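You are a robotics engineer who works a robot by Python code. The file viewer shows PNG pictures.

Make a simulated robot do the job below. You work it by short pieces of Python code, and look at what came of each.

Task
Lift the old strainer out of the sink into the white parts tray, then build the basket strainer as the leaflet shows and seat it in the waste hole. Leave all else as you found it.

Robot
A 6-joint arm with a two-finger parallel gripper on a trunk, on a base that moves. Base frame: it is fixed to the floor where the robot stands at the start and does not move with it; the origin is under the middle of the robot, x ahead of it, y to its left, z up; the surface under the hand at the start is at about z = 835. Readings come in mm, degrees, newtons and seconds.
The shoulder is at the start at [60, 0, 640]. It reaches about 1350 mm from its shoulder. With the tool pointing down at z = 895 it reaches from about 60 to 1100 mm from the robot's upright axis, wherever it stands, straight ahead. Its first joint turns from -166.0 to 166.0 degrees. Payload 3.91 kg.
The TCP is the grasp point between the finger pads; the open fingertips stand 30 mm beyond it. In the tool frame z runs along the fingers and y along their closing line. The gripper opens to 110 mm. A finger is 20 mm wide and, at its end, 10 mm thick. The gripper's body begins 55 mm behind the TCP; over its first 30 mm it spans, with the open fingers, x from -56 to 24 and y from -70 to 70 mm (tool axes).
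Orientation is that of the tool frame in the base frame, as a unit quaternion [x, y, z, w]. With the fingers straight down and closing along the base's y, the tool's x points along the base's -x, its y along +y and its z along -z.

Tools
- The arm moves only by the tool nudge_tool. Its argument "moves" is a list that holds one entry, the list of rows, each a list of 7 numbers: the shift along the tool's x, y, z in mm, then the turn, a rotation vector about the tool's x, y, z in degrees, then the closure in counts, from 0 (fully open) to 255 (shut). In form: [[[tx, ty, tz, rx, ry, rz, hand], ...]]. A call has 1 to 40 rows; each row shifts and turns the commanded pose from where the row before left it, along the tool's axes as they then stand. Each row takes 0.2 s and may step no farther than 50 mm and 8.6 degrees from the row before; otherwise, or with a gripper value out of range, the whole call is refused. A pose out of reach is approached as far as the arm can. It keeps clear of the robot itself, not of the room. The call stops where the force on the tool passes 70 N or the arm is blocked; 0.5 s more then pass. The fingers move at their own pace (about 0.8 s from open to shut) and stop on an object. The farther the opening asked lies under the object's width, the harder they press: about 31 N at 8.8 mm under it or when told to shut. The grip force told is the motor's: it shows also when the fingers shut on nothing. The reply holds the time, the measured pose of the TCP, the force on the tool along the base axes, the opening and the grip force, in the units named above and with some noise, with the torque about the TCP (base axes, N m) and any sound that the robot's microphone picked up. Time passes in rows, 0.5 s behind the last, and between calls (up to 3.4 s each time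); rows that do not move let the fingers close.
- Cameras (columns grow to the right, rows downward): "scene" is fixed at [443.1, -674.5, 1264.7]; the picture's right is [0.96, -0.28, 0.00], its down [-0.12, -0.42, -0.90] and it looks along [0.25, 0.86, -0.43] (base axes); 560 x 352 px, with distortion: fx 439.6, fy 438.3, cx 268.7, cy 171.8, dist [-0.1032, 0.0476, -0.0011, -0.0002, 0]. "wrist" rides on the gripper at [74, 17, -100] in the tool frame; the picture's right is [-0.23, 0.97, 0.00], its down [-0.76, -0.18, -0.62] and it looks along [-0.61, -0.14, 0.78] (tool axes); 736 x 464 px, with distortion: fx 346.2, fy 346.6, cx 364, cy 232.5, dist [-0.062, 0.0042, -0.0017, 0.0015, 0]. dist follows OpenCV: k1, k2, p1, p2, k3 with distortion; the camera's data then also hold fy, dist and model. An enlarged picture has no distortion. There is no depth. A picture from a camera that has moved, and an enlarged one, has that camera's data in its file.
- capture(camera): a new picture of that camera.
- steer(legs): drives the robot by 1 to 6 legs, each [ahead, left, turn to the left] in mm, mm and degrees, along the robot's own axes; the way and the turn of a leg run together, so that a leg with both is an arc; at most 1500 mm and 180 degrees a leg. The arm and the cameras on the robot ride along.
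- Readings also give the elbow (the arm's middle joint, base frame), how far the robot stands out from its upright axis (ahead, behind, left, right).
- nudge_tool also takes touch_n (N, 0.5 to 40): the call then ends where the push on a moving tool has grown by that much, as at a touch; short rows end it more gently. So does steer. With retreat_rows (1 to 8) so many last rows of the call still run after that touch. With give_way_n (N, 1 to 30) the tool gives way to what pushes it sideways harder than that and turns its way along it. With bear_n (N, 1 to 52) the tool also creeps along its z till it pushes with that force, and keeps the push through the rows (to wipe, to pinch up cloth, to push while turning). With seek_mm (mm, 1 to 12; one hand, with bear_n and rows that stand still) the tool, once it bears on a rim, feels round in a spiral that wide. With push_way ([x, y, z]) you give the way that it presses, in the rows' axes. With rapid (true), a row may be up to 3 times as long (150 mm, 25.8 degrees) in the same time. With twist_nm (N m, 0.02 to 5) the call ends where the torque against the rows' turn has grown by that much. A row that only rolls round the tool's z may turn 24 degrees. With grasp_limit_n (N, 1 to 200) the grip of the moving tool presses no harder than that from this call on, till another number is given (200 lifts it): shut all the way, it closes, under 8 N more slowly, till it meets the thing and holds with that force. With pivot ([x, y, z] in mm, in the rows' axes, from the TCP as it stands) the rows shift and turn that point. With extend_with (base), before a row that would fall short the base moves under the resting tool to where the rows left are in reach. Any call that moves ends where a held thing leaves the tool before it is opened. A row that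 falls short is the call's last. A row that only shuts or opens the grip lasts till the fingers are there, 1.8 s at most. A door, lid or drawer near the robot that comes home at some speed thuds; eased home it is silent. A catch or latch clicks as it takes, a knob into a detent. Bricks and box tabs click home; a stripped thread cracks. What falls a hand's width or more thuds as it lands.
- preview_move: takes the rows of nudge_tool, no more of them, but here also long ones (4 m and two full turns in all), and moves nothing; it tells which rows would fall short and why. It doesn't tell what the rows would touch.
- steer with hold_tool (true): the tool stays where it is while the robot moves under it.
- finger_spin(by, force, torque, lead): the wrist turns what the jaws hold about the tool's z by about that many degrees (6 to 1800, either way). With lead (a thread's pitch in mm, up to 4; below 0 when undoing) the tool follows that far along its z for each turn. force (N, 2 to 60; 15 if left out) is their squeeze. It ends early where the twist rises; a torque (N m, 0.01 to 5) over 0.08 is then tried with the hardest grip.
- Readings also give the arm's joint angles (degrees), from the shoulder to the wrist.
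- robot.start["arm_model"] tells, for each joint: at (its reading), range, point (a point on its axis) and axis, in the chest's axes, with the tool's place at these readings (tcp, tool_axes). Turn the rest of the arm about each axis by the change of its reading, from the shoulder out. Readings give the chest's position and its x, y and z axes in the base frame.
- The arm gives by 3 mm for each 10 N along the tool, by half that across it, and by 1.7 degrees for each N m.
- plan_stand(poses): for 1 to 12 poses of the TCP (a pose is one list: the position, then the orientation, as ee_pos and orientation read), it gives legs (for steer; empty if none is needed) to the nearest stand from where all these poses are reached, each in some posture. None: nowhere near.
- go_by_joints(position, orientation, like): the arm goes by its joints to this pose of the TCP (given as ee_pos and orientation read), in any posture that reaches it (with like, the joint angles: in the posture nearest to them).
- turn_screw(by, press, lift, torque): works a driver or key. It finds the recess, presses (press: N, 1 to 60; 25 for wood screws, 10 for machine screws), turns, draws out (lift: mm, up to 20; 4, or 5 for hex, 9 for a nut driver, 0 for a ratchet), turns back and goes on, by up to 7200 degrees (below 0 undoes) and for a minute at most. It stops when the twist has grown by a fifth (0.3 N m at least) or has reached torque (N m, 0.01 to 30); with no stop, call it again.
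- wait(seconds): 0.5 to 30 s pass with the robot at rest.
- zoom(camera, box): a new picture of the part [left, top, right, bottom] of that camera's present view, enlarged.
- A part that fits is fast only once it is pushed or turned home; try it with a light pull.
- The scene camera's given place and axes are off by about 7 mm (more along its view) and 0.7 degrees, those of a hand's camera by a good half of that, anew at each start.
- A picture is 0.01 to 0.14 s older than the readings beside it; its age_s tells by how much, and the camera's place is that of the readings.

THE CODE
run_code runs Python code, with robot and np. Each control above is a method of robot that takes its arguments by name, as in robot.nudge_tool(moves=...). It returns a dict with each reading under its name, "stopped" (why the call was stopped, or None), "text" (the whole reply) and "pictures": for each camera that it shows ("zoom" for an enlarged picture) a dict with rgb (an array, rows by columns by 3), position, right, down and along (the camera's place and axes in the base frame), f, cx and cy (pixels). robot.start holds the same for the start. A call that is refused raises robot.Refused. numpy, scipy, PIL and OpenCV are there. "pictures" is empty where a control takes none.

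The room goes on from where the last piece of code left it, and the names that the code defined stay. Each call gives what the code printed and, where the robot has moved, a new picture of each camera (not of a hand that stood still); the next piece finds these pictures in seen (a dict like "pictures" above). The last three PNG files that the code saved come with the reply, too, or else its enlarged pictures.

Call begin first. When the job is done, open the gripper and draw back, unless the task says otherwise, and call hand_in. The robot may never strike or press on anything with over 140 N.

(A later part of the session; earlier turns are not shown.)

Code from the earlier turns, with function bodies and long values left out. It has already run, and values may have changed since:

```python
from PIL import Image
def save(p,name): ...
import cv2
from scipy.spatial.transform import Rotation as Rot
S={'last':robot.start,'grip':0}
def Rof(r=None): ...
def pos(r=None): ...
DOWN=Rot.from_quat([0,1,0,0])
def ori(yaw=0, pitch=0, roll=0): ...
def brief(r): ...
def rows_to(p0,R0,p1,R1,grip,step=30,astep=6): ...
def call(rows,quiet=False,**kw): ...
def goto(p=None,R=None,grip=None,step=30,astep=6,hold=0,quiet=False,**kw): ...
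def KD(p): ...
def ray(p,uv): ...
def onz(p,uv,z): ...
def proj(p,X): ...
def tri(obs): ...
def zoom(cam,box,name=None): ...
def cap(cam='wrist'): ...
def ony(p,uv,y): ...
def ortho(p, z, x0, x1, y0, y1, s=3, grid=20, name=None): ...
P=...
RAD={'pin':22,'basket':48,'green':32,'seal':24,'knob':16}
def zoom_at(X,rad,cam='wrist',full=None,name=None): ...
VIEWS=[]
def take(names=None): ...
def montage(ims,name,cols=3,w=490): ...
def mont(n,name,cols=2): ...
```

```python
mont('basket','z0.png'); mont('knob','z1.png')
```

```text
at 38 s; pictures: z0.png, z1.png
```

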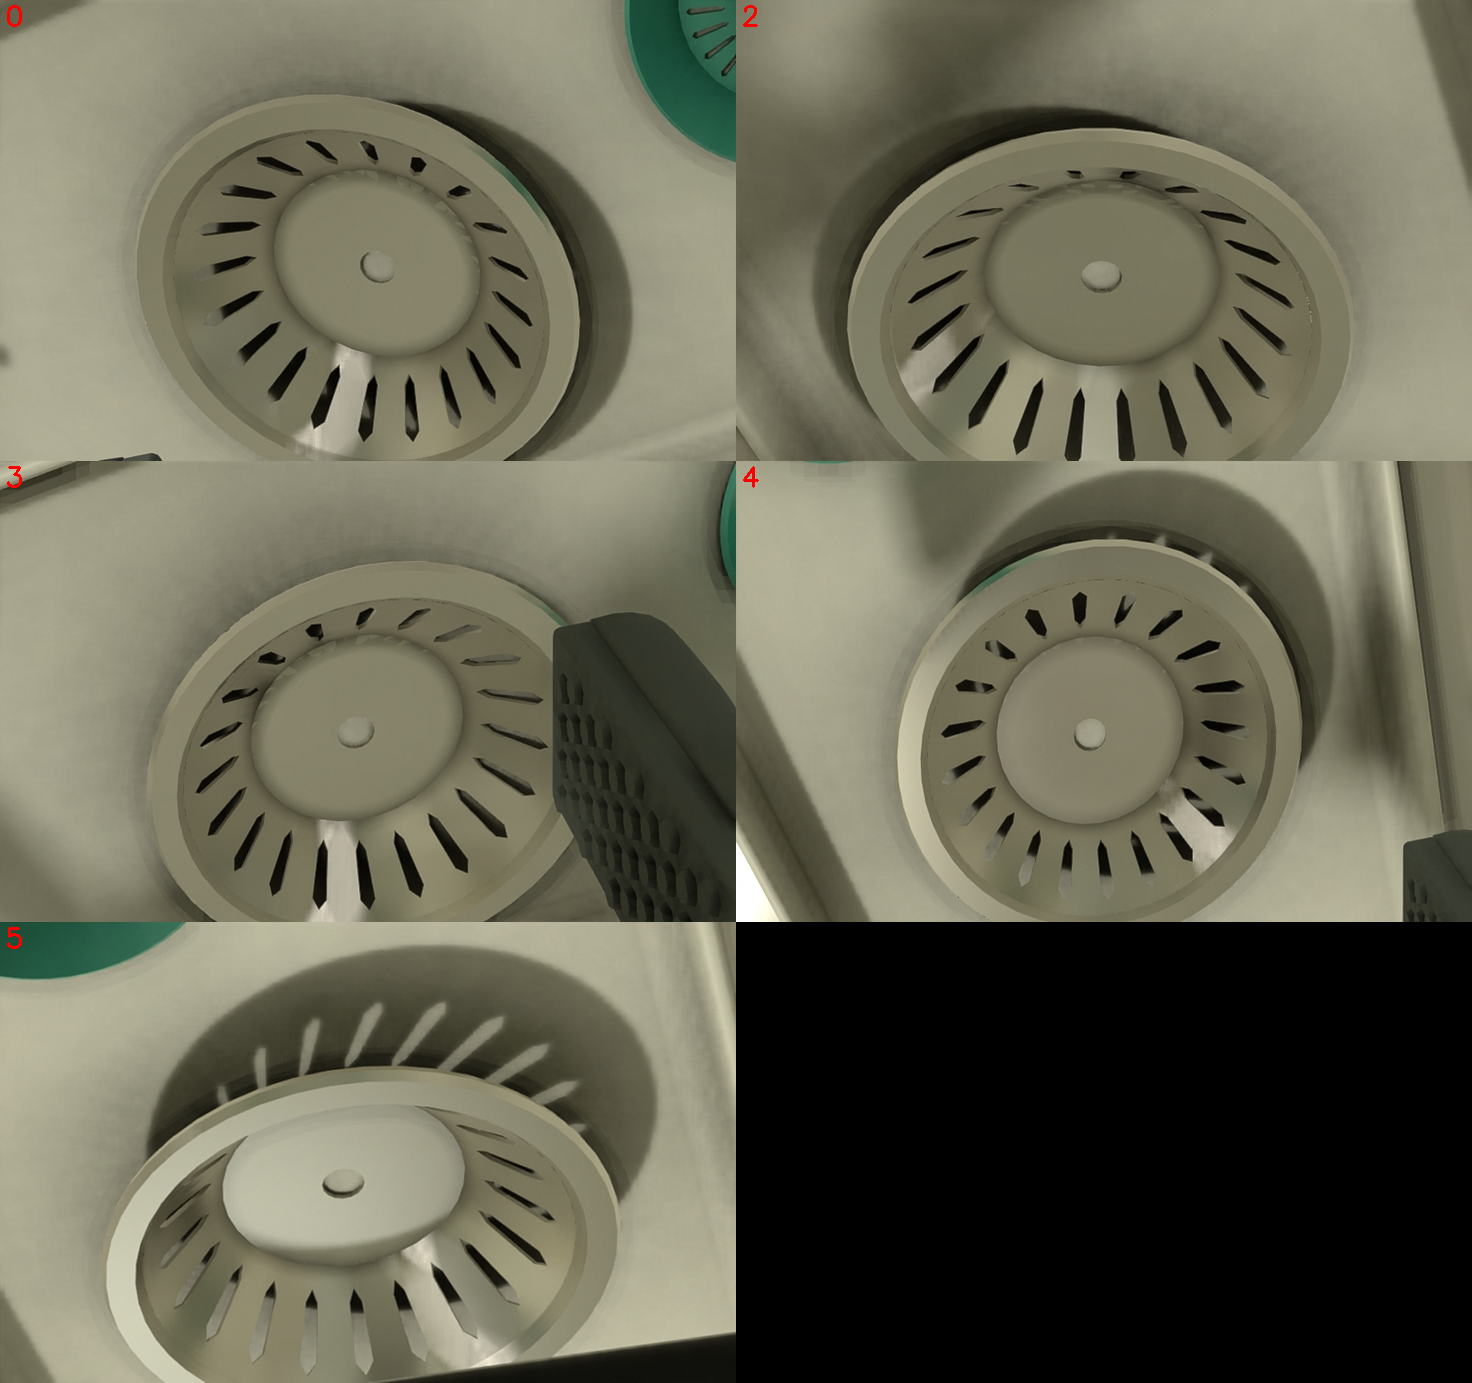

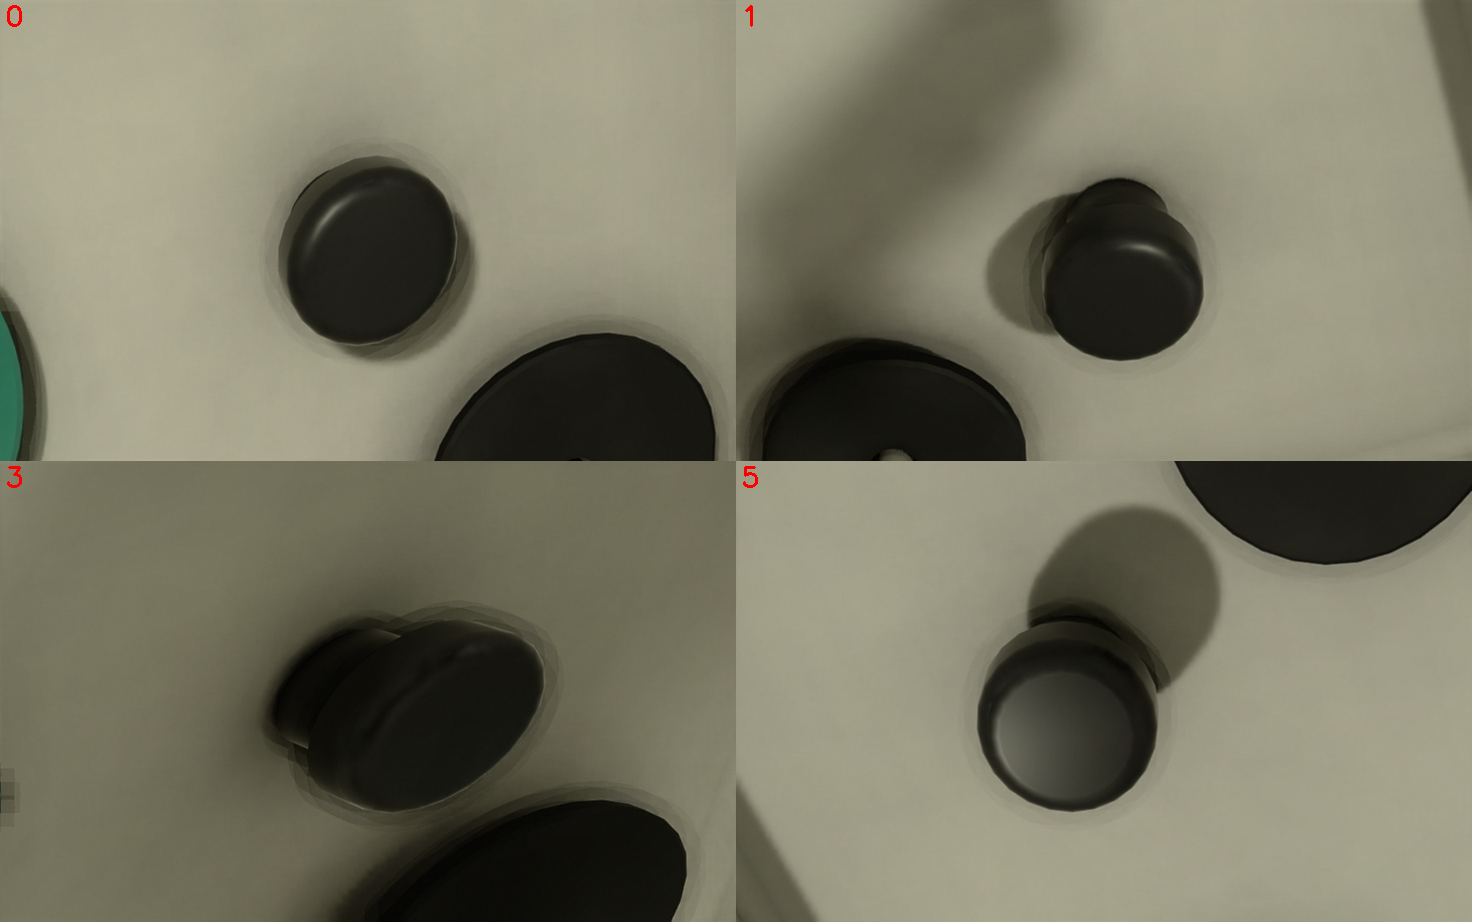

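```python
from scipy.optimize import least_squares
OBS=[('pin',0,'pin',(386,246)),('pin',2,'pin',(1104-736,279)),('pin',3,'pin',(357,709-461)),('pin',4,'pin',(1075.5-736,716.5-461)),
('peg',0,'seal',(377,268)),('peg',1,'seal',(1112-736,293)),('peg',3,'seal',(546,730-461)),('peg',5,'seal',(1071.5-736,720.5-461)),
('green',0,'green',(383,271.5)),('green',1,'green',(1116-736,315.5)),('green',3,'green',(365.5,740-461)),('green',5,'green',(1073-736,728.5-461)),
('basket',0,'basket',(377,267)),('basket',2,'basket',(1101.5-736,277)),('basket',3,'basket',(356,732.5-461)),('basket',4,'basket',(1089.5-736,735-461)),('basket',5,'basket',(343,1183.5-922))]
OB=[(n,VIEWS[i]['z'][zn],np.array(uv,float)) for n,i,zn,uv in OBS]
def corr(p,c=None):
    c=CAL if c is None else c
    M=np.stack([p['right'],p['down'],p['along']],1)
    U,_,Vt=np.linalg.svd(M);M=U@Vt
    q=dict(p); q['position']=np.array(p['position'])+M@c[:3]
    M2=M@Rot.from_rotvec(np.radians(c[3:6])).as_matrix()
    q['right'],q['down'],q['along']=M2.T
    return q
def fitcal(OB,init):
    names=list(init)
    def res(x):
        out=[]
        for n,p,uv in OB:
            q=corr(p,x[:6]);X=x[6+3*names.index(n):][:3]
            out+=list((proj(q,X)[0]-uv)/p['f']*((X-q['position'])@q['along']))
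        return np.r_[np.array(out)/0.2,x[:3]/3,x[3:6]/0.4]
    s=least_squares(res,np.r_[np.zeros(6),np.concatenate([init[n] for n in names])])
    cov=np.linalg.inv(s.jac.T@s.jac)
    print('cal',s.x[:6],'sd',np.sqrt(np.diag(cov))[:6]);print('res',(s.fun[:-6]*0.2).reshape(-1,2).T)
    pts={n:s.x[6+3*i:9+3*i] for i,n in enumerate(names)}
    for i,n in enumerate(names): print(n,pts[n],np.sqrt(np.diag(cov))[6+3*i:9+3*i])
    return s.x[:6],pts
CAL,PT=fitcal(OB,{'pin':P['pin'],'peg':P['seal'],'green':P['green'],'basket':P['basket']})
```

```text
cal [ 1.92 -1.47 -2.55  0.39 -0.03 -0.34] sd [0.32 1.92 2.35 0.13 0.06 0.05]
res [[-0.12  0.3   0.46 -0.21  0.17 -0.16 -0.02 -0.43  0.26 -0.2   0.27 -0.16  0.09  0.14  0.01 -0.35 -0.02]
 [ 0.28 -0.48  0.32 -0.16  0.11 -0.2   0.2  -0.02  0.03 -0.49  0.03  0.05  0.3  -0.13  0.26  0.17 -0.27]]
pin [ 662.31 -213.74  878.03] [0.13 0.15 2.99]
peg [678.09  66.88 856.63] [0.14 0.15 2.99]
green [647.73 -31.68 861.07] [0.11 0.11 3.  ]
basket [ 679.83 -119.86  842.95] [0.1  0.11 3.01]
at 38 s; pictures: none, as the robot has not moved
```

```python
def blend(z,idx,name,**k):
    ims=[ortho(corr(VIEWS[i]['full']),z,570,780,-270,130,s=3) for i in idx]
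    Image.fromarray(np.vstack(ims)).save(name)
blend(861,[0,5],'z0.png'); blend(861,[2,4],'z1.png')
```

```text
at 38 s; pictures: z0.png, z1.png
```

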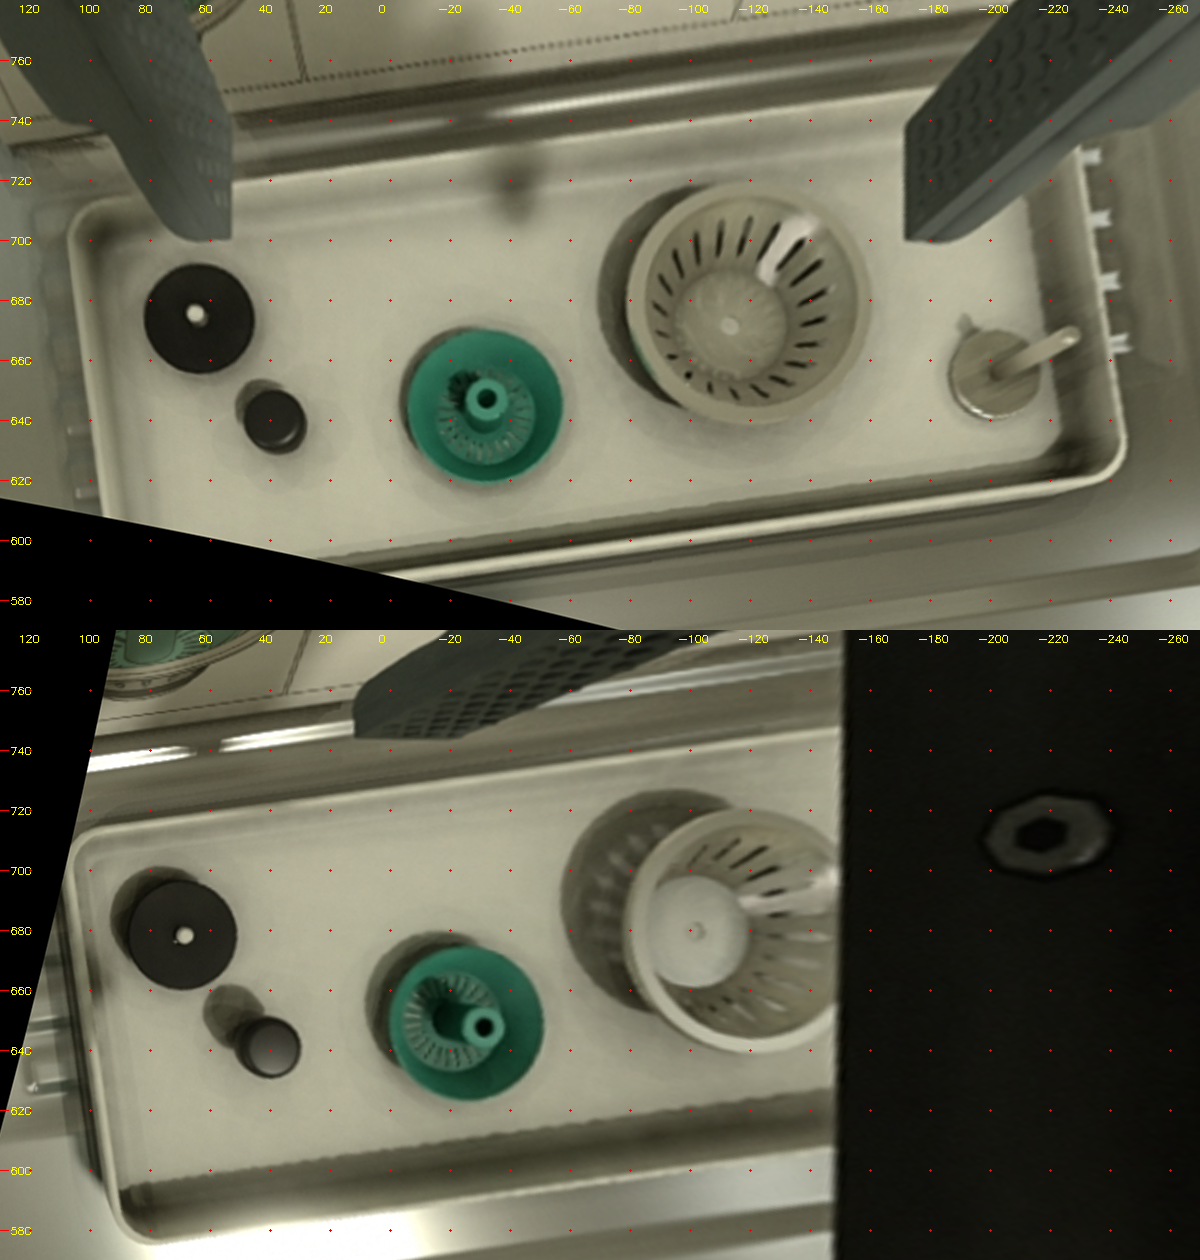

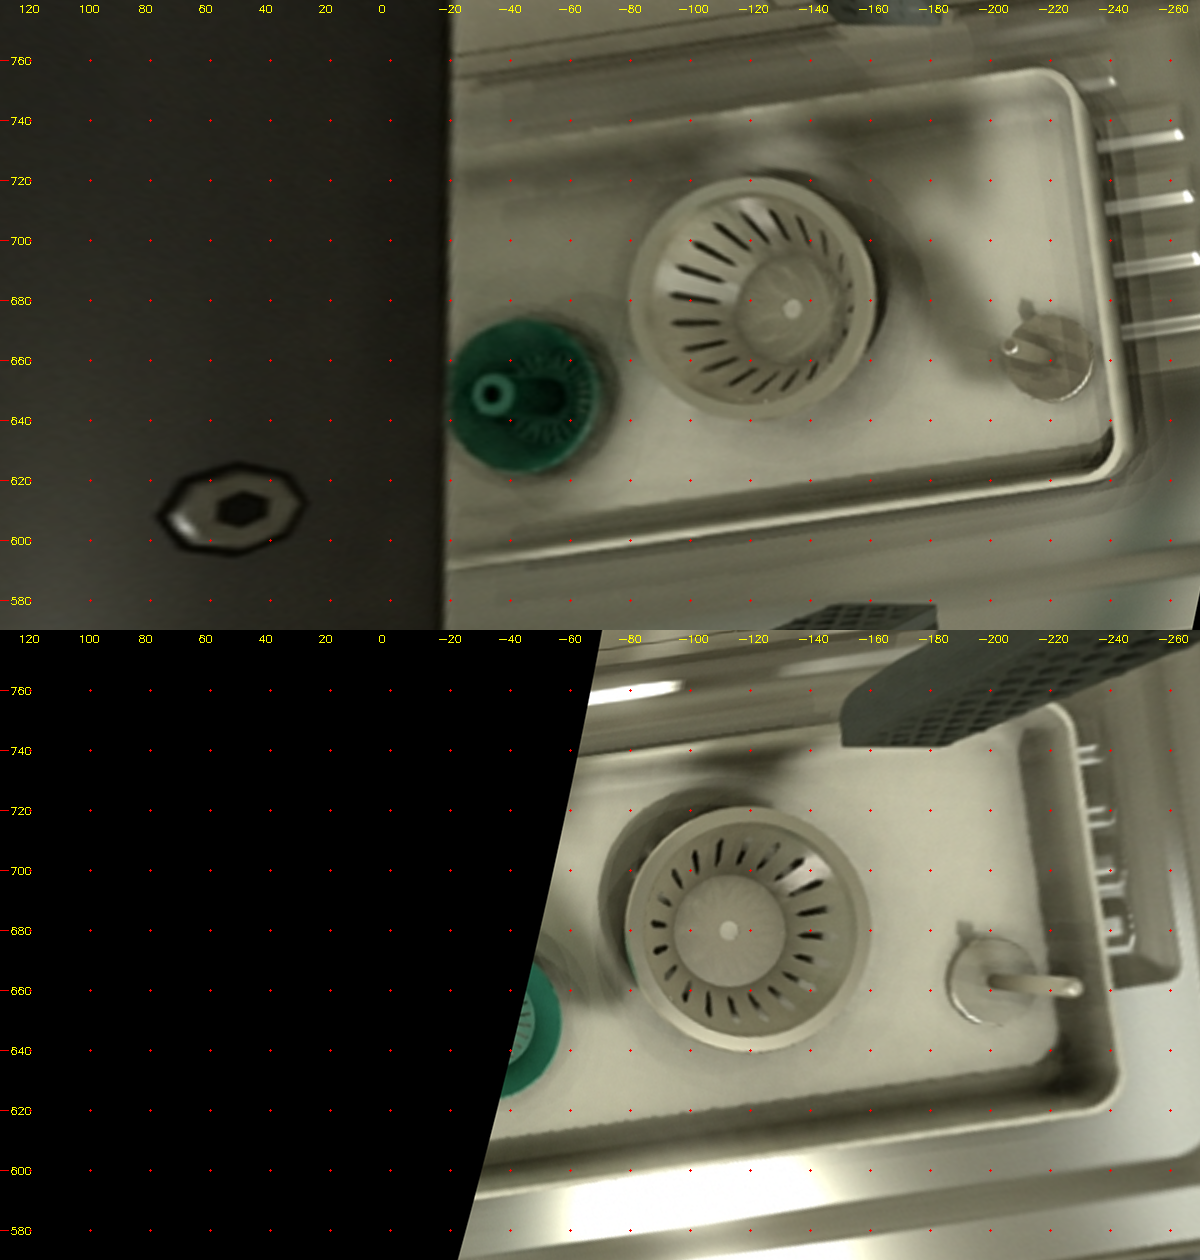

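```python
def G(gap): return int(np.clip(round(255*(1-gap/110.)),0,255))
def perr(p,R):
    return np.array(p,float)-pos(), np.degrees((R*Rof().inv()).as_rotvec())
def fine(p,R,grip=None,tol=0.3,atol=0.15,n=4,quiet=False,**kw):
    r=goto(p,R,grip,hold=2,quiet=True,**kw)
    for i in range(n):
        e,a=perr(p,R)
        if r['stopped'] or (np.abs(e).max()<tol and np.abs(a).max()<atol): break
        r=goto(p,R,grip,hold=2,quiet=True)
    if not quiet: brief(r); print('   err',*perr(p,R),'iters',i)
    return r
RY=ori(97)
goto([640,20,1020],ori(-90),quiet=True)
goto([620,0,1020],ori(0),quiet=True)
goto([640,0,1020],RY,grip=255,quiet=True)
fine([686,6,930],RY)
v=take()
fine([686,6,882],RY)
```

```text
pos [686.4   7.4 929.8] ypr [96.97 -0.67  0.28] F [0.2, 0.3, -0.7] T [-0.03, 0.01, 0.01] gap 0.0 gf 15.7 stop None
    ['mean force: [0.15, -0.26, 0.11]', "joints allow a turn about the tool's z of: [270.0, -70.0]"]
   err [-0.4 -1.4  0.2] [-0.63 -0.36  0.03] iters 3
6 [686.5   7.4 929.8] ['green', 'seal', 'knob']
pos [685.6   5.8 882.3] ypr [96.81  0.16  0.01] F [-0.2, -0.1, 0.2] T [-0.02, -0.02, -0.04] gap 0.0 gf 15.4 stop None
    ['mean force: [0.01, 0.02, -0.03]', "joints allow a turn about the tool's z of: [270.0, -70.0]"]
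   err [ 0.4  0.2 -0.3] [0.16 0.01 0.19] iters 3
at 55 s; pictures: scene, wrist, 088_zoom.png, 089_zoom.png, 090_zoom.png
```

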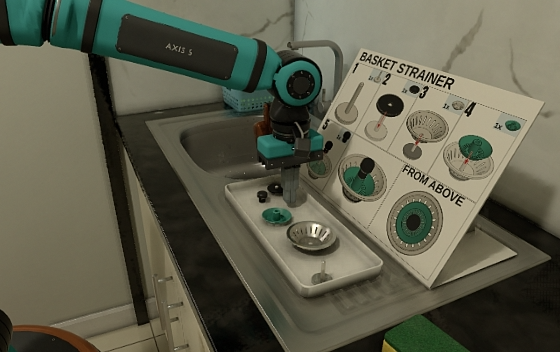

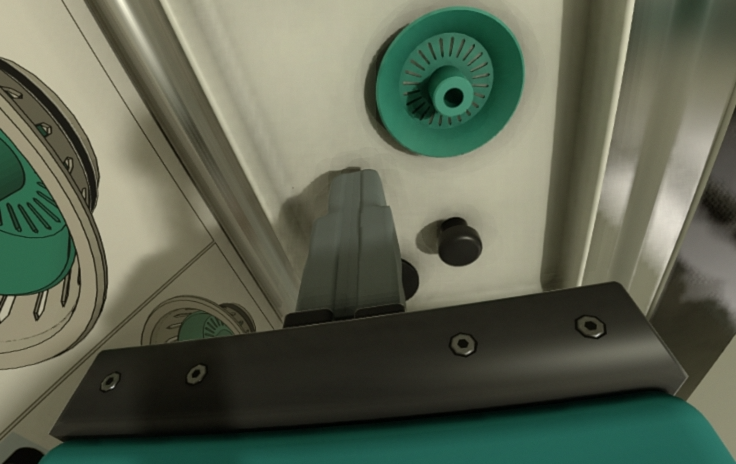

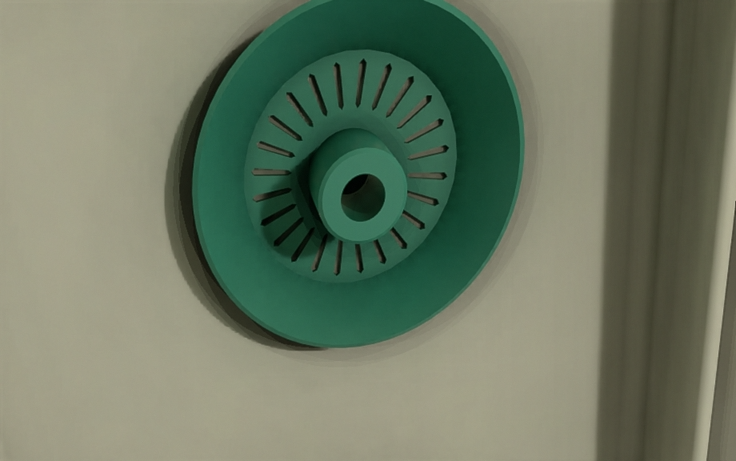

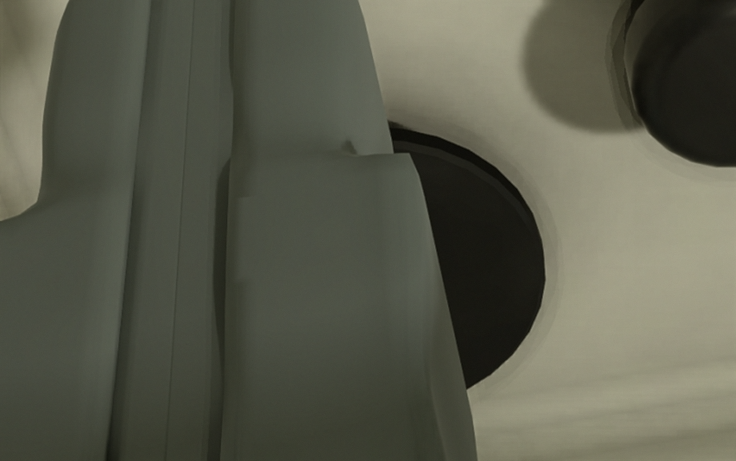

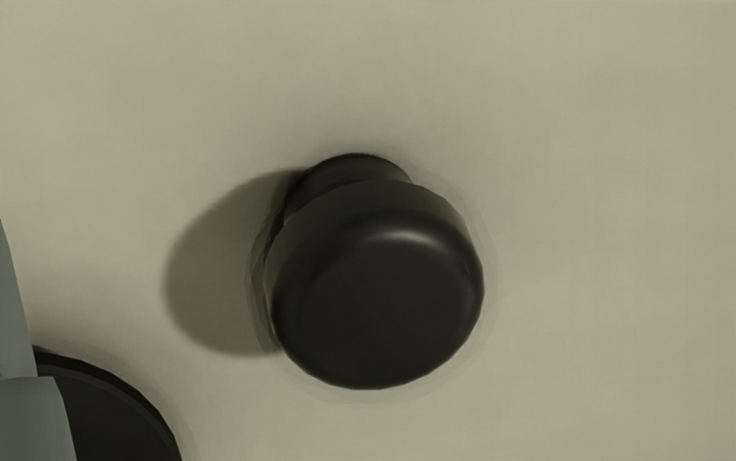

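```python
def st(tag=''):
    print(tag,pos(),(Rof()*DOWN.inv()).as_euler('ZYX',degrees=True),S['last']['joint angles'],S['last']['clock'])
def nud(d=(0,0,0),rv=(0,0,0),n=1,hold=0,grip=None,quiet=True,**kw):
    g=S['grip'] if grip is None else grip
    t=Rof().inv().apply(np.array(d,float))/n; w=Rof().inv().apply(np.array(rv,float))/n
    return call([[*map(float,t),*map(float,w),int(g)]]*n+[[0,0,0,0,0,0,int(g)]]*hold,quiet=quiet,**kw)
nud((0,0,20));st('up')
for i in range(3): nud();st('zero')
for d in [(0.5,0,0),(0.5,0,0),(0.5,0,0),(-0.5,0,0),(-0.5,0,0),(-0.5,0,0),(0,0.5,0),(0,0.5,0),(0,0.5,0),(0,-0.5,0),(0,-0.5,0),(0,-0.5,0),(0,0,-5),(0,0,-5),(0,0,-5)]:
    nud(d);st(str(d))
```

```text
up [685.1   5.3 901.5] [96.97 -0.11  0.4 ] [-0.5, 3.9, 0.0, 103.4, 0.0, 72.9, -96.4] 56.3
zero [685.    5.3 901.6] [96.97 -0.12  0.56] [-0.5, 4.0, 0.0, 103.4, 0.0, 72.9, -96.4] 56.5
zero [685.    5.3 901.6] [96.97 -0.12  0.56] [-0.5, 4.0, 0.0, 103.4, 0.0, 72.9, -96.4] 56.8
zero [685.    5.3 901.6] [96.97 -0.12  0.56] [-0.5, 4.0, 0.0, 103.4, 0.0, 72.9, -96.4] 57.1
(0.5, 0, 0) [685.1   5.3 901.6] [96.97 -0.12  0.56] [-0.5, 4.0, 0.0, 103.4, 0.0, 72.9, -96.4] 57.4
(0.5, 0, 0) [686.    6.5 900.9] [96.97 -0.12  0.56] [-0.5, 4.1, 0.0, 103.3, 0.0, 72.9, -96.4] 57.8
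(0.5, 0, 0) [687.3   6.2 900.9] [96.97 -0.12  0.56] [-0.5, 4.1, 0.0, 103.2, 0.0, 72.9, -96.4] 58.1
(-0.5, 0, 0) [687.    6.1 901.1] [96.97 -0.12  0.56] [-0.5, 4.1, 0.0, 103.2, 0.0, 73.0, -96.4] 58.8
(-0.5, 0, 0) [686.9   6.2 901.2] [96.97 -0.12  0.56] [-0.6, 4.1, 0.0, 103.2, 0.0, 73.0, -96.4] 59.0
(-0.5, 0, 0) [684.6   6.5 901.4] [96.97 -0.12  0.56] [-0.5, 4.0, 0.0, 103.3, 0.0, 73.0, -96.4] 59.5
(0, 0.5, 0) [684.6   6.4 901.4] [96.97 -0.12  0.56] [-0.5, 4.0, 0.0, 103.3, 0.0, 73.0, -96.4] 59.8
(0, 0.5, 0) [686.1   6.6 902.2] [96.97 -0.12  0.56] [-0.6, 4.0, 0.0, 103.2, 0.0, 73.0, -96.3] 60.4
(0, 0.5, 0) [684.8   7.8 901.3] [96.97 -0.12  0.56] [-0.7, 4.0, 0.0, 103.3, 0.0, 72.9, -96.3] 61.0
(0, -0.5, 0) [684.8   7.8 901.2] [96.97 -0.12  0.56] [-0.7, 4.0, 0.0, 103.3, 0.0, 72.9, -96.3] 61.3
(0, -0.5, 0) [685.5   5.4 902.2] [96.97 -0.12  0.56] [-0.6, 4.0, 0.0, 103.3, 0.0, 73.0, -96.4] 62.1
(0, -0.5, 0) [686.2   6.1 901.3] [96.97 -0.12  0.56] [-0.5, 4.0, 0.0, 103.4, 0.0, 73.0, -96.4] 62.7
(0, 0, -5) [686.1   6.  896.1] [96.97 -0.12  0.56] [-0.5, 4.1, 0.0, 103.8, 0.0, 72.4, -96.4] 63.4
(0, 0, -5) [685.4   5.9 891.2] [96.97 -0.12  0.56] [-0.5, 4.1, 0.0, 104.2, 0.0, 71.9, -96.5] 64.0
(0, 0, -5) [684.7   5.  887.1] [96.97 -0.12  0.56] [-0.5, 4.2, 0.0, 104.6, 0.0, 71.4, -96.5] 64.7
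at 65 s; pictures: scene, wrist
```

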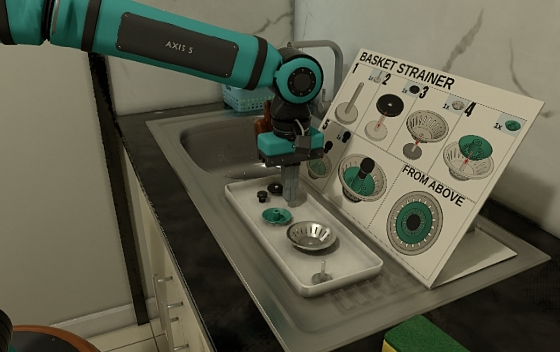

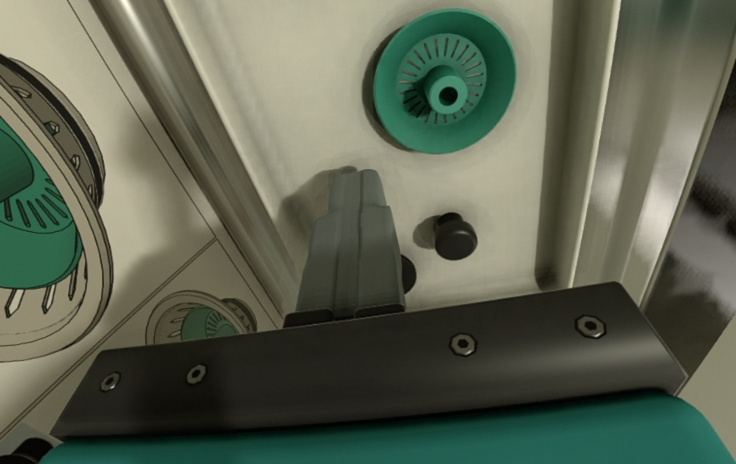

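```python
def settle(t=0.6):
    S['last']=robot.wait(seconds=t); return S['last']
nud((0,0,15));settle();st('up')
for d in [(0,0,-1),(0,0,1),(0,0,-1),(0,0,1),(0,0,-0.2),(0,0,-0.2),(0,0,-0.2),(0,0,-0.05),(0,0,-0.05),(0.2,0,0),(0.2,0,0)]:
    nud(d);settle();st(str(d))
for i in range(4):
    nud((0,0,-2),n=4,touch_n=3);settle();st('touch')
for i in range(4):
    nud((0,0,2),n=10);settle();st('multi')
```

```text
up [683.8   5.8 900.7] [96.97 -0.12  0.56] [-0.5, 3.9, 0.0, 103.5, 0.0, 72.9, -96.4] 65.9
(0, 0, -1) [685.6   5.4 900.4] [96.97 -0.12  0.56] [-0.5, 4.0, 0.0, 103.5, 0.0, 72.8, -96.4] 67.1
(0, 0, 1) [685.    5.4 901.7] [96.97 -0.12  0.56] [-0.5, 4.0, 0.0, 103.3, 0.0, 73.0, -96.4] 68.2
(0, 0, -1) [686.3   5.6 899.4] [96.97 -0.12  0.56] [-0.5, 4.0, 0.0, 103.5, 0.0, 72.9, -96.5] 69.4
(0, 0, 1) [684.8   5.9 901. ] [96.97 -0.12  0.56] [-0.5, 3.9, 0.0, 103.4, 0.0, 72.9, -96.4] 70.5
(0, 0, -0.2) [685.3   6.3 900.7] [96.97 -0.12  0.56] [-0.5, 4.0, 0.0, 103.4, 0.0, 72.9, -96.4] 71.4
(0, 0, -0.2) [685.3   6.3 900.7] [96.97 -0.12  0.56] [-0.5, 4.0, 0.0, 103.4, 0.0, 72.9, -96.4] 72.3
(0, 0, -0.2) [685.3   6.3 900.7] [96.97 -0.12  0.56] [-0.5, 4.0, 0.0, 103.4, 0.0, 72.9, -96.4] 73.2
(0, 0, -0.05) [685.3   6.3 900.7] [96.97 -0.12  0.56] [-0.5, 4.0, 0.0, 103.4, 0.0, 72.9, -96.4] 74.1
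(0, 0, -0.05) [685.3   6.3 900.7] [96.97 -0.12  0.56] [-0.5, 4.0, 0.0, 103.4, 0.0, 72.9, -96.4] 75.0
(0.2, 0, 0) [685.3   6.3 900.7] [96.97 -0.12  0.56] [-0.5, 4.0, 0.0, 103.4, 0.0, 72.9, -96.4] 75.9
(0.2, 0, 0) [685.3   6.3 900.7] [96.97 -0.12  0.56] [-0.5, 4.0, 0.0, 103.4, 0.0, 72.9, -96.4] 76.8
touch [686.    6.5 898.2] [96.97 -0.12  0.56] [-0.6, 4.1, 0.0, 103.5, 0.0, 72.7, -96.4] 78.5
touch [685.2   6.1 898. ] [96.97 -0.12  0.56] [-0.6, 4.0, 0.0, 103.8, 0.0, 72.4, -96.4] 80.3
touch [685.5   5.2 895.1] [96.97 -0.12  0.56] [-0.6, 4.1, 0.0, 103.8, 0.0, 72.3, -96.4] 82.0
touch [685.9   6.8 893.4] [96.97 -0.12  0.56] [-0.6, 4.2, 0.0, 104.1, 0.0, 72.0, -96.3] 83.6
multi [685.6   6.5 894.8] [96.97 -0.12  0.56] [-0.5, 4.1, 0.0, 103.9, 0.0, 72.3, -96.4] 86.4
multi [685.8   5.3 895.9] [96.97 -0.12  0.56] [-0.5, 4.1, 0.0, 103.7, 0.0, 72.4, -96.4] 89.1
multi [686.7   6.2 899.3] [96.97 -0.12  0.56] [-0.6, 4.1, 0.0, 103.5, 0.0, 72.7, -96.4] 91.8
multi [685.2   5.8 901.5] [96.97 -0.12  0.56] [-0.5, 4.0, 0.0, 103.4, 0.0, 72.9, -96.5] 94.5
at 95 s; pictures: scene, wrist
```

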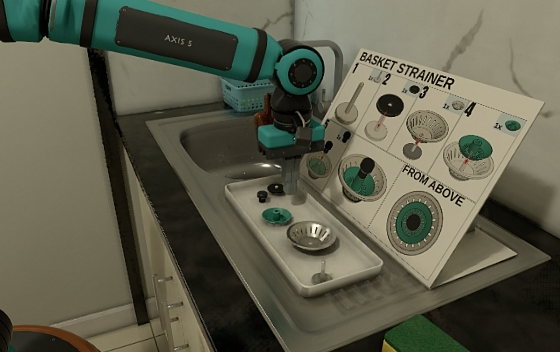

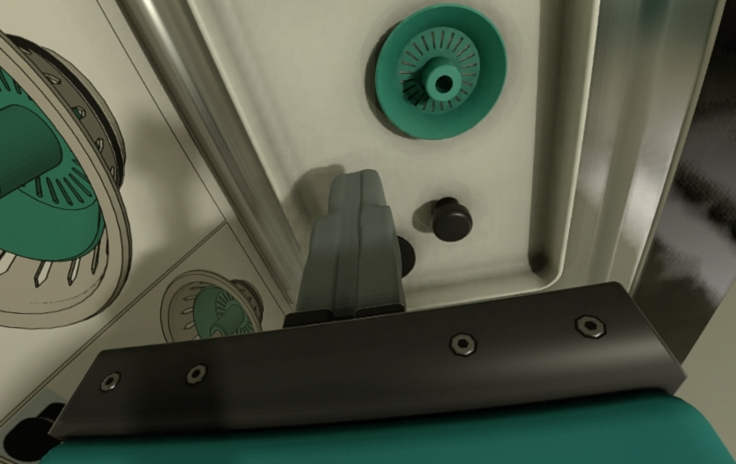

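```python
# tracked estimate of the commanded pose
S['cp']=np.array([685.7,6.0,901.0]); S['cv']=0.1; S['cR']=ori(97,0,0.2); S['rv']=0.1
def call(rows,quiet=False,wait=0.6,**kw):
    prevR=Rof()
    r=robot.nudge_tool(moves=[rows],**kw); S['grip']=rows[-1][6]; S['raw']=r
    if wait:
        w=robot.wait(seconds=wait); w['stopped']=r['stopped']; w['text']=r['text']+'\n'+'\n'.join(l for l in w['text'].split('\n') if l.startswith('mean') or 'sound' in l or 'hear' in l); w['pictures']=r['pictures']; r=w
    S['last']=r
    p,R=S['cp'].copy(),S['cR']; L=0;A=0
    for row in rows:
        p=p+R.apply(row[:3]); R=R*Rot.from_rotvec(np.radians(row[3:6])); L+=np.linalg.norm(row[:3]); A+=np.linalg.norm(row[3:6])
    if r['stopped'] or any(k in kw for k in('bear_n','give_way_n')) or np.linalg.norm(p-pos())>4:
        S['cp']=pos(); S['cv']=0.4
        if r['stopped'] and A>0 or np.degrees((R*Rof().inv()).magnitude())>1.5: S['cR']=Rof(); S['rv']=0.1
        else: S['cR']=R
    else:
        S['cv']+=(np.radians(np.sqrt(S['rv']))*np.linalg.norm(p-S['cp']))**2+0.005
        if L>0.9 or A>0.5:
            k=S['cv']/(S['cv']+0.3); p=p+k*(pos()-p); S['cv']*=1-k
        if A>0.5:
            S['rv']+=0.002; k=S['rv']/(S['rv']+0.09); R=Rot.from_rotvec(k*(Rof()*R.inv()).as_rotvec())*R; S['rv']*=1-k
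        S['cp'],S['cR']=p,R
    if not quiet: brief(r)
    return r
def goto(p=None,R=None,grip=None,step=30,astep=6,hold=0,quiet=False,**kw):
    p0,R0=S['cp'],S['cR']
    p1=p0 if p is None else np.array(p,float); R1=R0 if R is None else R
    if np.degrees((R0.inv()*R1).magnitude())<0.12: R1=R0
    g=S['grip'] if grip is None else grip
    rows=rows_to(p0,R0,p1,R1,g,step,astep)+[[0,0,0,0,0,0,int(g)]]*hold
    while rows:
        r=call(rows[:40],quiet=quiet or len(rows)>40,**kw); rows=rows[40:]
        if r['stopped']:
            if quiet: brief(r)
            break
    return r
def nud(d=(0,0,0),**kw): return goto(S['cp']+np.array(d,float),**kw)
def fine(p,R=None,n=3,dz=1.5,tol=0.5,nmax=10,**kw):
    p=np.array(p,float)
    goto(p+[0,0,dz],R,quiet=True,**kw)
    for i in range(nmax):
        goto(p,quiet=True)
        if i>=n-1 and np.abs(pos()-p)[:2].max()<tol: break
        if i<nmax-1: goto(p+[0,0,dz],quiet=True)
    brief(S['last']); print('   err',pos()-p,'cp',S['cp'],'tries',i+1)
goto([686,6,880])
r=goto([686,6,862],step=1,touch_n=2); print(S['raw']['ee_pos'],S['raw']['ft_force'])
zoomed=zoom('wrist',[290,130,420,212],'z0.png'); FZ=cap(); FZpos=pos(); FZR=Rof()
nud((0,0,25))
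```

```text
pos [686.9   4.8 879.8] ypr [96.97 -0.12  0.56] F [0.2, 0.9, 0.4] T [0.01, 0.03, 0.0] gap 0.0 gf 15.8 stop None
    ["joints allow a turn about the tool's z of: [270.0, -70.0]", 'mean force: [-0.39, -0.08, 0.34]']
pos [686.    5.4 869.3] ypr [97.06 -0.03  0.49] F [0.8, -1.2, 1.0] T [-0.04, 0.01, -0.01] gap 0.0 gf 15.1 stop stopped in row 12: the force on the tool changed by as much as was asked; the commanded pose now lies on the row's line, as far along as the tool got
    ["joints allow a turn about the tool's z of: [270.0, -70.0]", "stopped in row 12: the force on the tool changed by as much as was asked; the commanded pose now lies on the row's line, as far along as the tool got", 'mean force: [0.31, -1.06, 0.68]']
[686.0, 5.3, 869.3] [0.4, -0.6, 0.8]
pos [686.9   6.  894.6] ypr [96.97 -0.12  0.56] F [-0.5, 0.3, 0.2] T [0.0, -0.06, 0.0] gap 0.0 gf 15.0 stop None
    ["joints allow a turn about the tool's z of: [270.0, -70.0]", 'mean force: [-0.16, -0.01, -0.4]']
at 101 s; pictures: scene, wrist, z0.png
```

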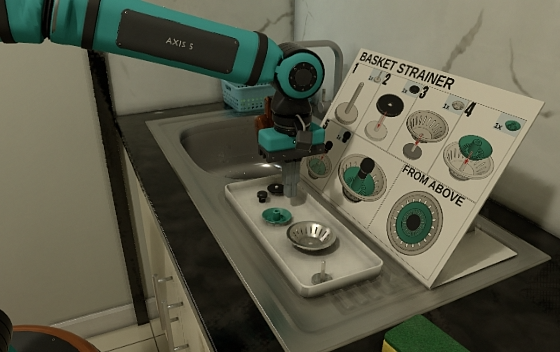

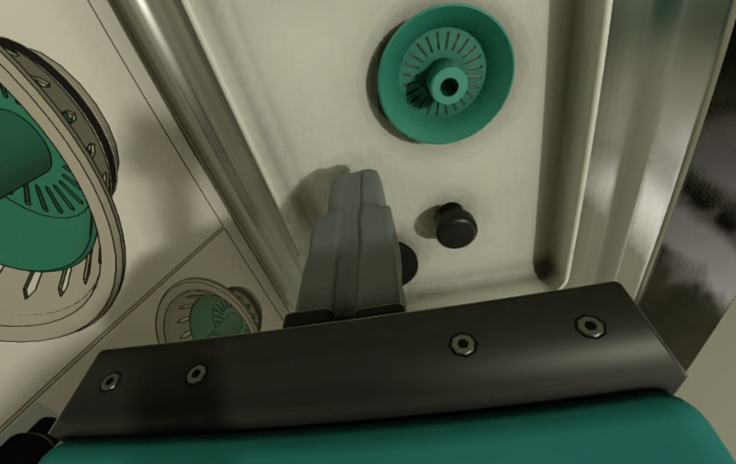

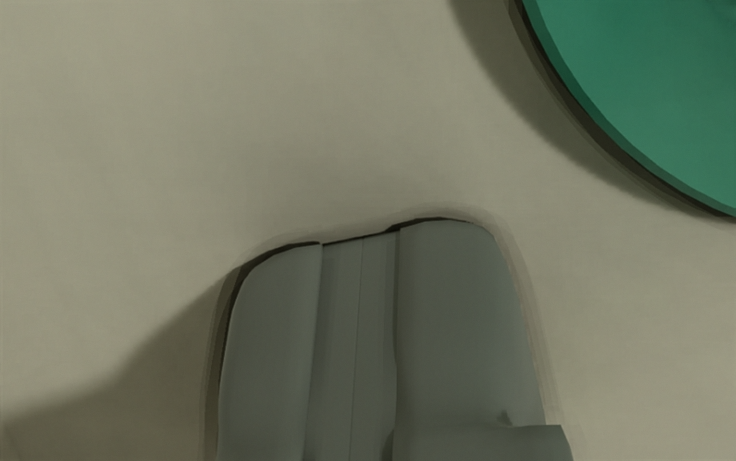

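```python
def call(rows,quiet=False,wait=0.6,**kw):
    r=robot.nudge_tool(moves=[rows],**kw); S['grip']=rows[-1][6]; S['raw']=r
    if wait:
        w=robot.wait(seconds=wait); w['stopped']=r['stopped']; w['text']=r['text']+'\n'+'\n'.join(l for l in w['text'].split('\n') if l.startswith('mean') or 'sound' in l or 'hear' in l); w['pictures']=r['pictures']; r=w
    S['last']=r
    p,R=S['cp'].copy(),S['cR']; L=0;A=0
    for row in rows:
        p=p+R.apply(row[:3]); R=R*Rot.from_rotvec(np.radians(row[3:6])); L+=np.linalg.norm(row[:3]); A+=np.linalg.norm(row[3:6])
    d=p-S['cp']
    if r['stopped'] and "row's line" in r['stopped'] and A<0.3 and np.linalg.norm(d)>0.1 and not any(k in kw for k in('bear_n','give_way_n','retreat_rows')):
        u=d/np.linalg.norm(d); S['cp']=S['cp']+u*((pos()-S['cp'])@u); S['cv']+=0.05
    elif r['stopped'] or any(k in kw for k in('bear_n','give_way_n')) or np.linalg.norm(p-pos())>4:
        S['cp']=pos(); S['cv']=0.4
        if r['stopped'] and A>0 or np.degrees((R*Rof().inv()).magnitude())>1.5: S['cR']=Rof(); S['rv']=0.1
        else: S['cR']=R
    else:
        S['cv']+=(np.radians(np.sqrt(S['rv']))*np.linalg.norm(d))**2+0.005
        if (L>0.9 or A>0.5) and np.linalg.norm(r['ft_force'])<3:
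            k=S['cv']/(S['cv']+0.3); p=p+k*(pos()-p); S['cv']*=1-k
        if A>0.5:
            S['rv']+=0.002; k=S['rv']/(S['rv']+0.09); R=Rot.from_rotvec(k*(Rof()*R.inv()).as_rotvec())*R; S['rv']*=1-k
        S['cp'],S['cR']=p,R
    if not quiet: brief(r)
    return r
def brief(r):
    R=Rof(r)*DOWN.inv()
    ex=[l for l in r['text'].split('\n') if l and not any(l.startswith(k) for k in ['clock','ee_pos','orientation','ft_force','torque:','finger_gap','gripper_force','joint angles','elbow','robot x','stands out','chest','joints allow','stopped'])]
    print('pos',np.array(r['ee_pos']),'ypr',R.as_euler('ZYX',degrees=True),'F',r['ft_force'],'gap',r['finger_gap'],'gf',r['gripper_force'],('STOP '+r['stopped'][:90]) if r['stopped'] else '',ex)
q=corr(zoomed)
for t in [(10,0,30),(10,10,30),(10,-10,30),(9,0,30),(10,0,28)]: print(t,proj(q,FZpos+FZR.apply(t)))
goto([670,0,970],RY,grip=0,quiet=True)
goto([665,-10,960],ori(97,25),quiet=True); take()
goto([665,-170,960],ori(97,25),quiet=True); take()
goto([665,-170,980],ori(97,-20),quiet=True); 
goto([665,-215,960],ori(97,-20),quiet=True); take()
goto([665,-50,960],ori(97,-20),quiet=True); take()
goto([665,-50,980],RY)
ims=[];IDX=[]
for i in range(7,len(VIEWS)):
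    for n,z in VIEWS[i]['z'].items():
        if n=='knob':continue
        key={'seal':'peg'}.get(n,n); uv=proj(corr(z),PT[key])[0]; u0,v0=int(uv[0])-100,int(uv[1])-100
        im=np.array(Image.fromarray(z['rgb']).crop((u0,v0,u0+200,v0+200))); cv2.putText(im,f'{i}{n}',(2,14),0,0.5,(255,0,0),1); ims.append(im); IDX.append((key,z,u0,v0))
while len(ims)%5: ims.append(np.zeros_like(ims[0]))
Image.fromarray(np.vstack([np.hstack(ims[i:i+5]) for i in range(0,len(ims),5)])).save('z0.png')
```

```text
(10, 0, 30) [[364.37 215.49]]
(10, 10, 30) [[494.86 188.46]]
(10, -10, 30) [[236.42 241.99]]
(9, 0, 30) [[367.58 227.13]]
(10, 0, 28) [[363.69 228.21]]
7 [665.8 -11.3 960.1] ['basket', 'green', 'knob']
8 [ 663.9 -170.6  960. ] ['pin', 'basket']
9 [ 664.3 -215.6  959.4] ['pin', 'basket', 'green', 'seal', 'knob']
10 [666.2 -49.4 959.5] ['green', 'seal', 'knob']
pos [664.2 -49.8 980.3] ypr [97.06 -0.32 -0.02] F [0.3, 0.9, 0.0] gap 110.3 gf 0.0  ['mean force: [-0.11, -0.1, -0.05]']
at 120 s; pictures: scene, wrist, z0.png
```

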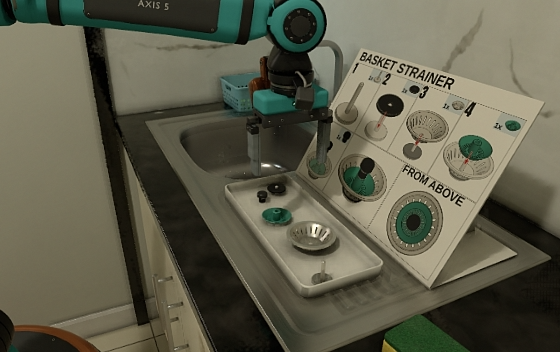

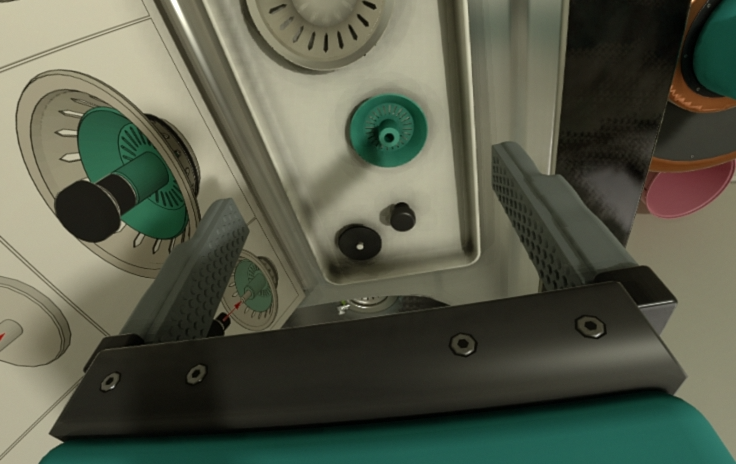

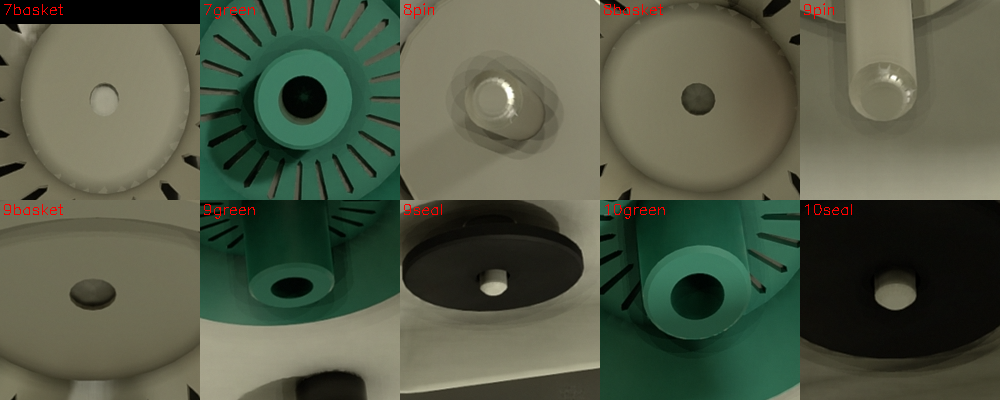

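```python
picks=[(104.5,100),(103.5,100.5),(92,98.5),(98,99.5),(82,97),(93,94.5),(92,88),(93.5,89),(97.5,97),(95.5,98.5)]
OB2=OB+[(k,z,np.array([u0+u,v0+v])) for (k,z,u0,v0),(u,v) in zip(IDX,picks)]+[('green',VIEWS[6]['z']['green'],np.array([363,198.]))]
CAL,PT=fitcal(OB2,PT)
q=corr(zoomed)
for t in [(10,0,30),(9,0,30),(10,0,28)]: print(t,proj(q,FZpos+FZR.apply(t)))
a=VIEWS[9]['z']['seal']['rgb'].astype(float); Image.fromarray((255*(a/255)**0.55).astype(np.uint8)).resize((1472,922),Image.LANCZOS).save('z0.png')
a=zoom('scene',[255,176,300,204])['rgb'].astype(float); Image.fromarray((255*(a/255)**0.55).astype(np.uint8)).resize((1120,700),Image.LANCZOS).save('z1.png')
```

```text
cal [ 2.   -3.5  -1.66  0.06 -0.   -0.45] sd [0.22 0.28 0.21 0.05 0.04 0.04]
res [[-0.27 -0.43  0.24  0.18  0.32 -0.55 -0.05 -0.25 -0.03 -0.53 -0.18 -0.08 -0.23 -0.23 -0.12 -0.17 -0.2  -1.   -0.64  0.28  0.29  0.88  0.76  0.81
   0.66  0.    0.19  0.36]
 [ 0.17 -0.63  0.66 -0.34 -0.01 -0.75  0.58 -0.42 -0.2  -1.09  0.31 -0.31 -0.08 -0.47  0.38  0.16 -0.57 -0.02  0.14  0.56  0.31 -0.11  0.32  0.61
   0.78 -0.42 -0.58  0.99]]
pin [ 662.92 -213.99  876.81] [0.1  0.11 0.24]
peg [678.3   66.99 855.07] [0.11 0.14 0.24]
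green [647.94 -32.01 859.39] [0.08 0.09 0.22]
basket [ 679.97 -119.99  842.06] [0.08 0.08 0.23]
(10, 0, 30) [[362.51 228.75]]
(9, 0, 30) [[365.73 240.39]]
(10, 0, 28) [[361.78 241.86]]
at 120 s; pictures: z0.png, z1.png
```

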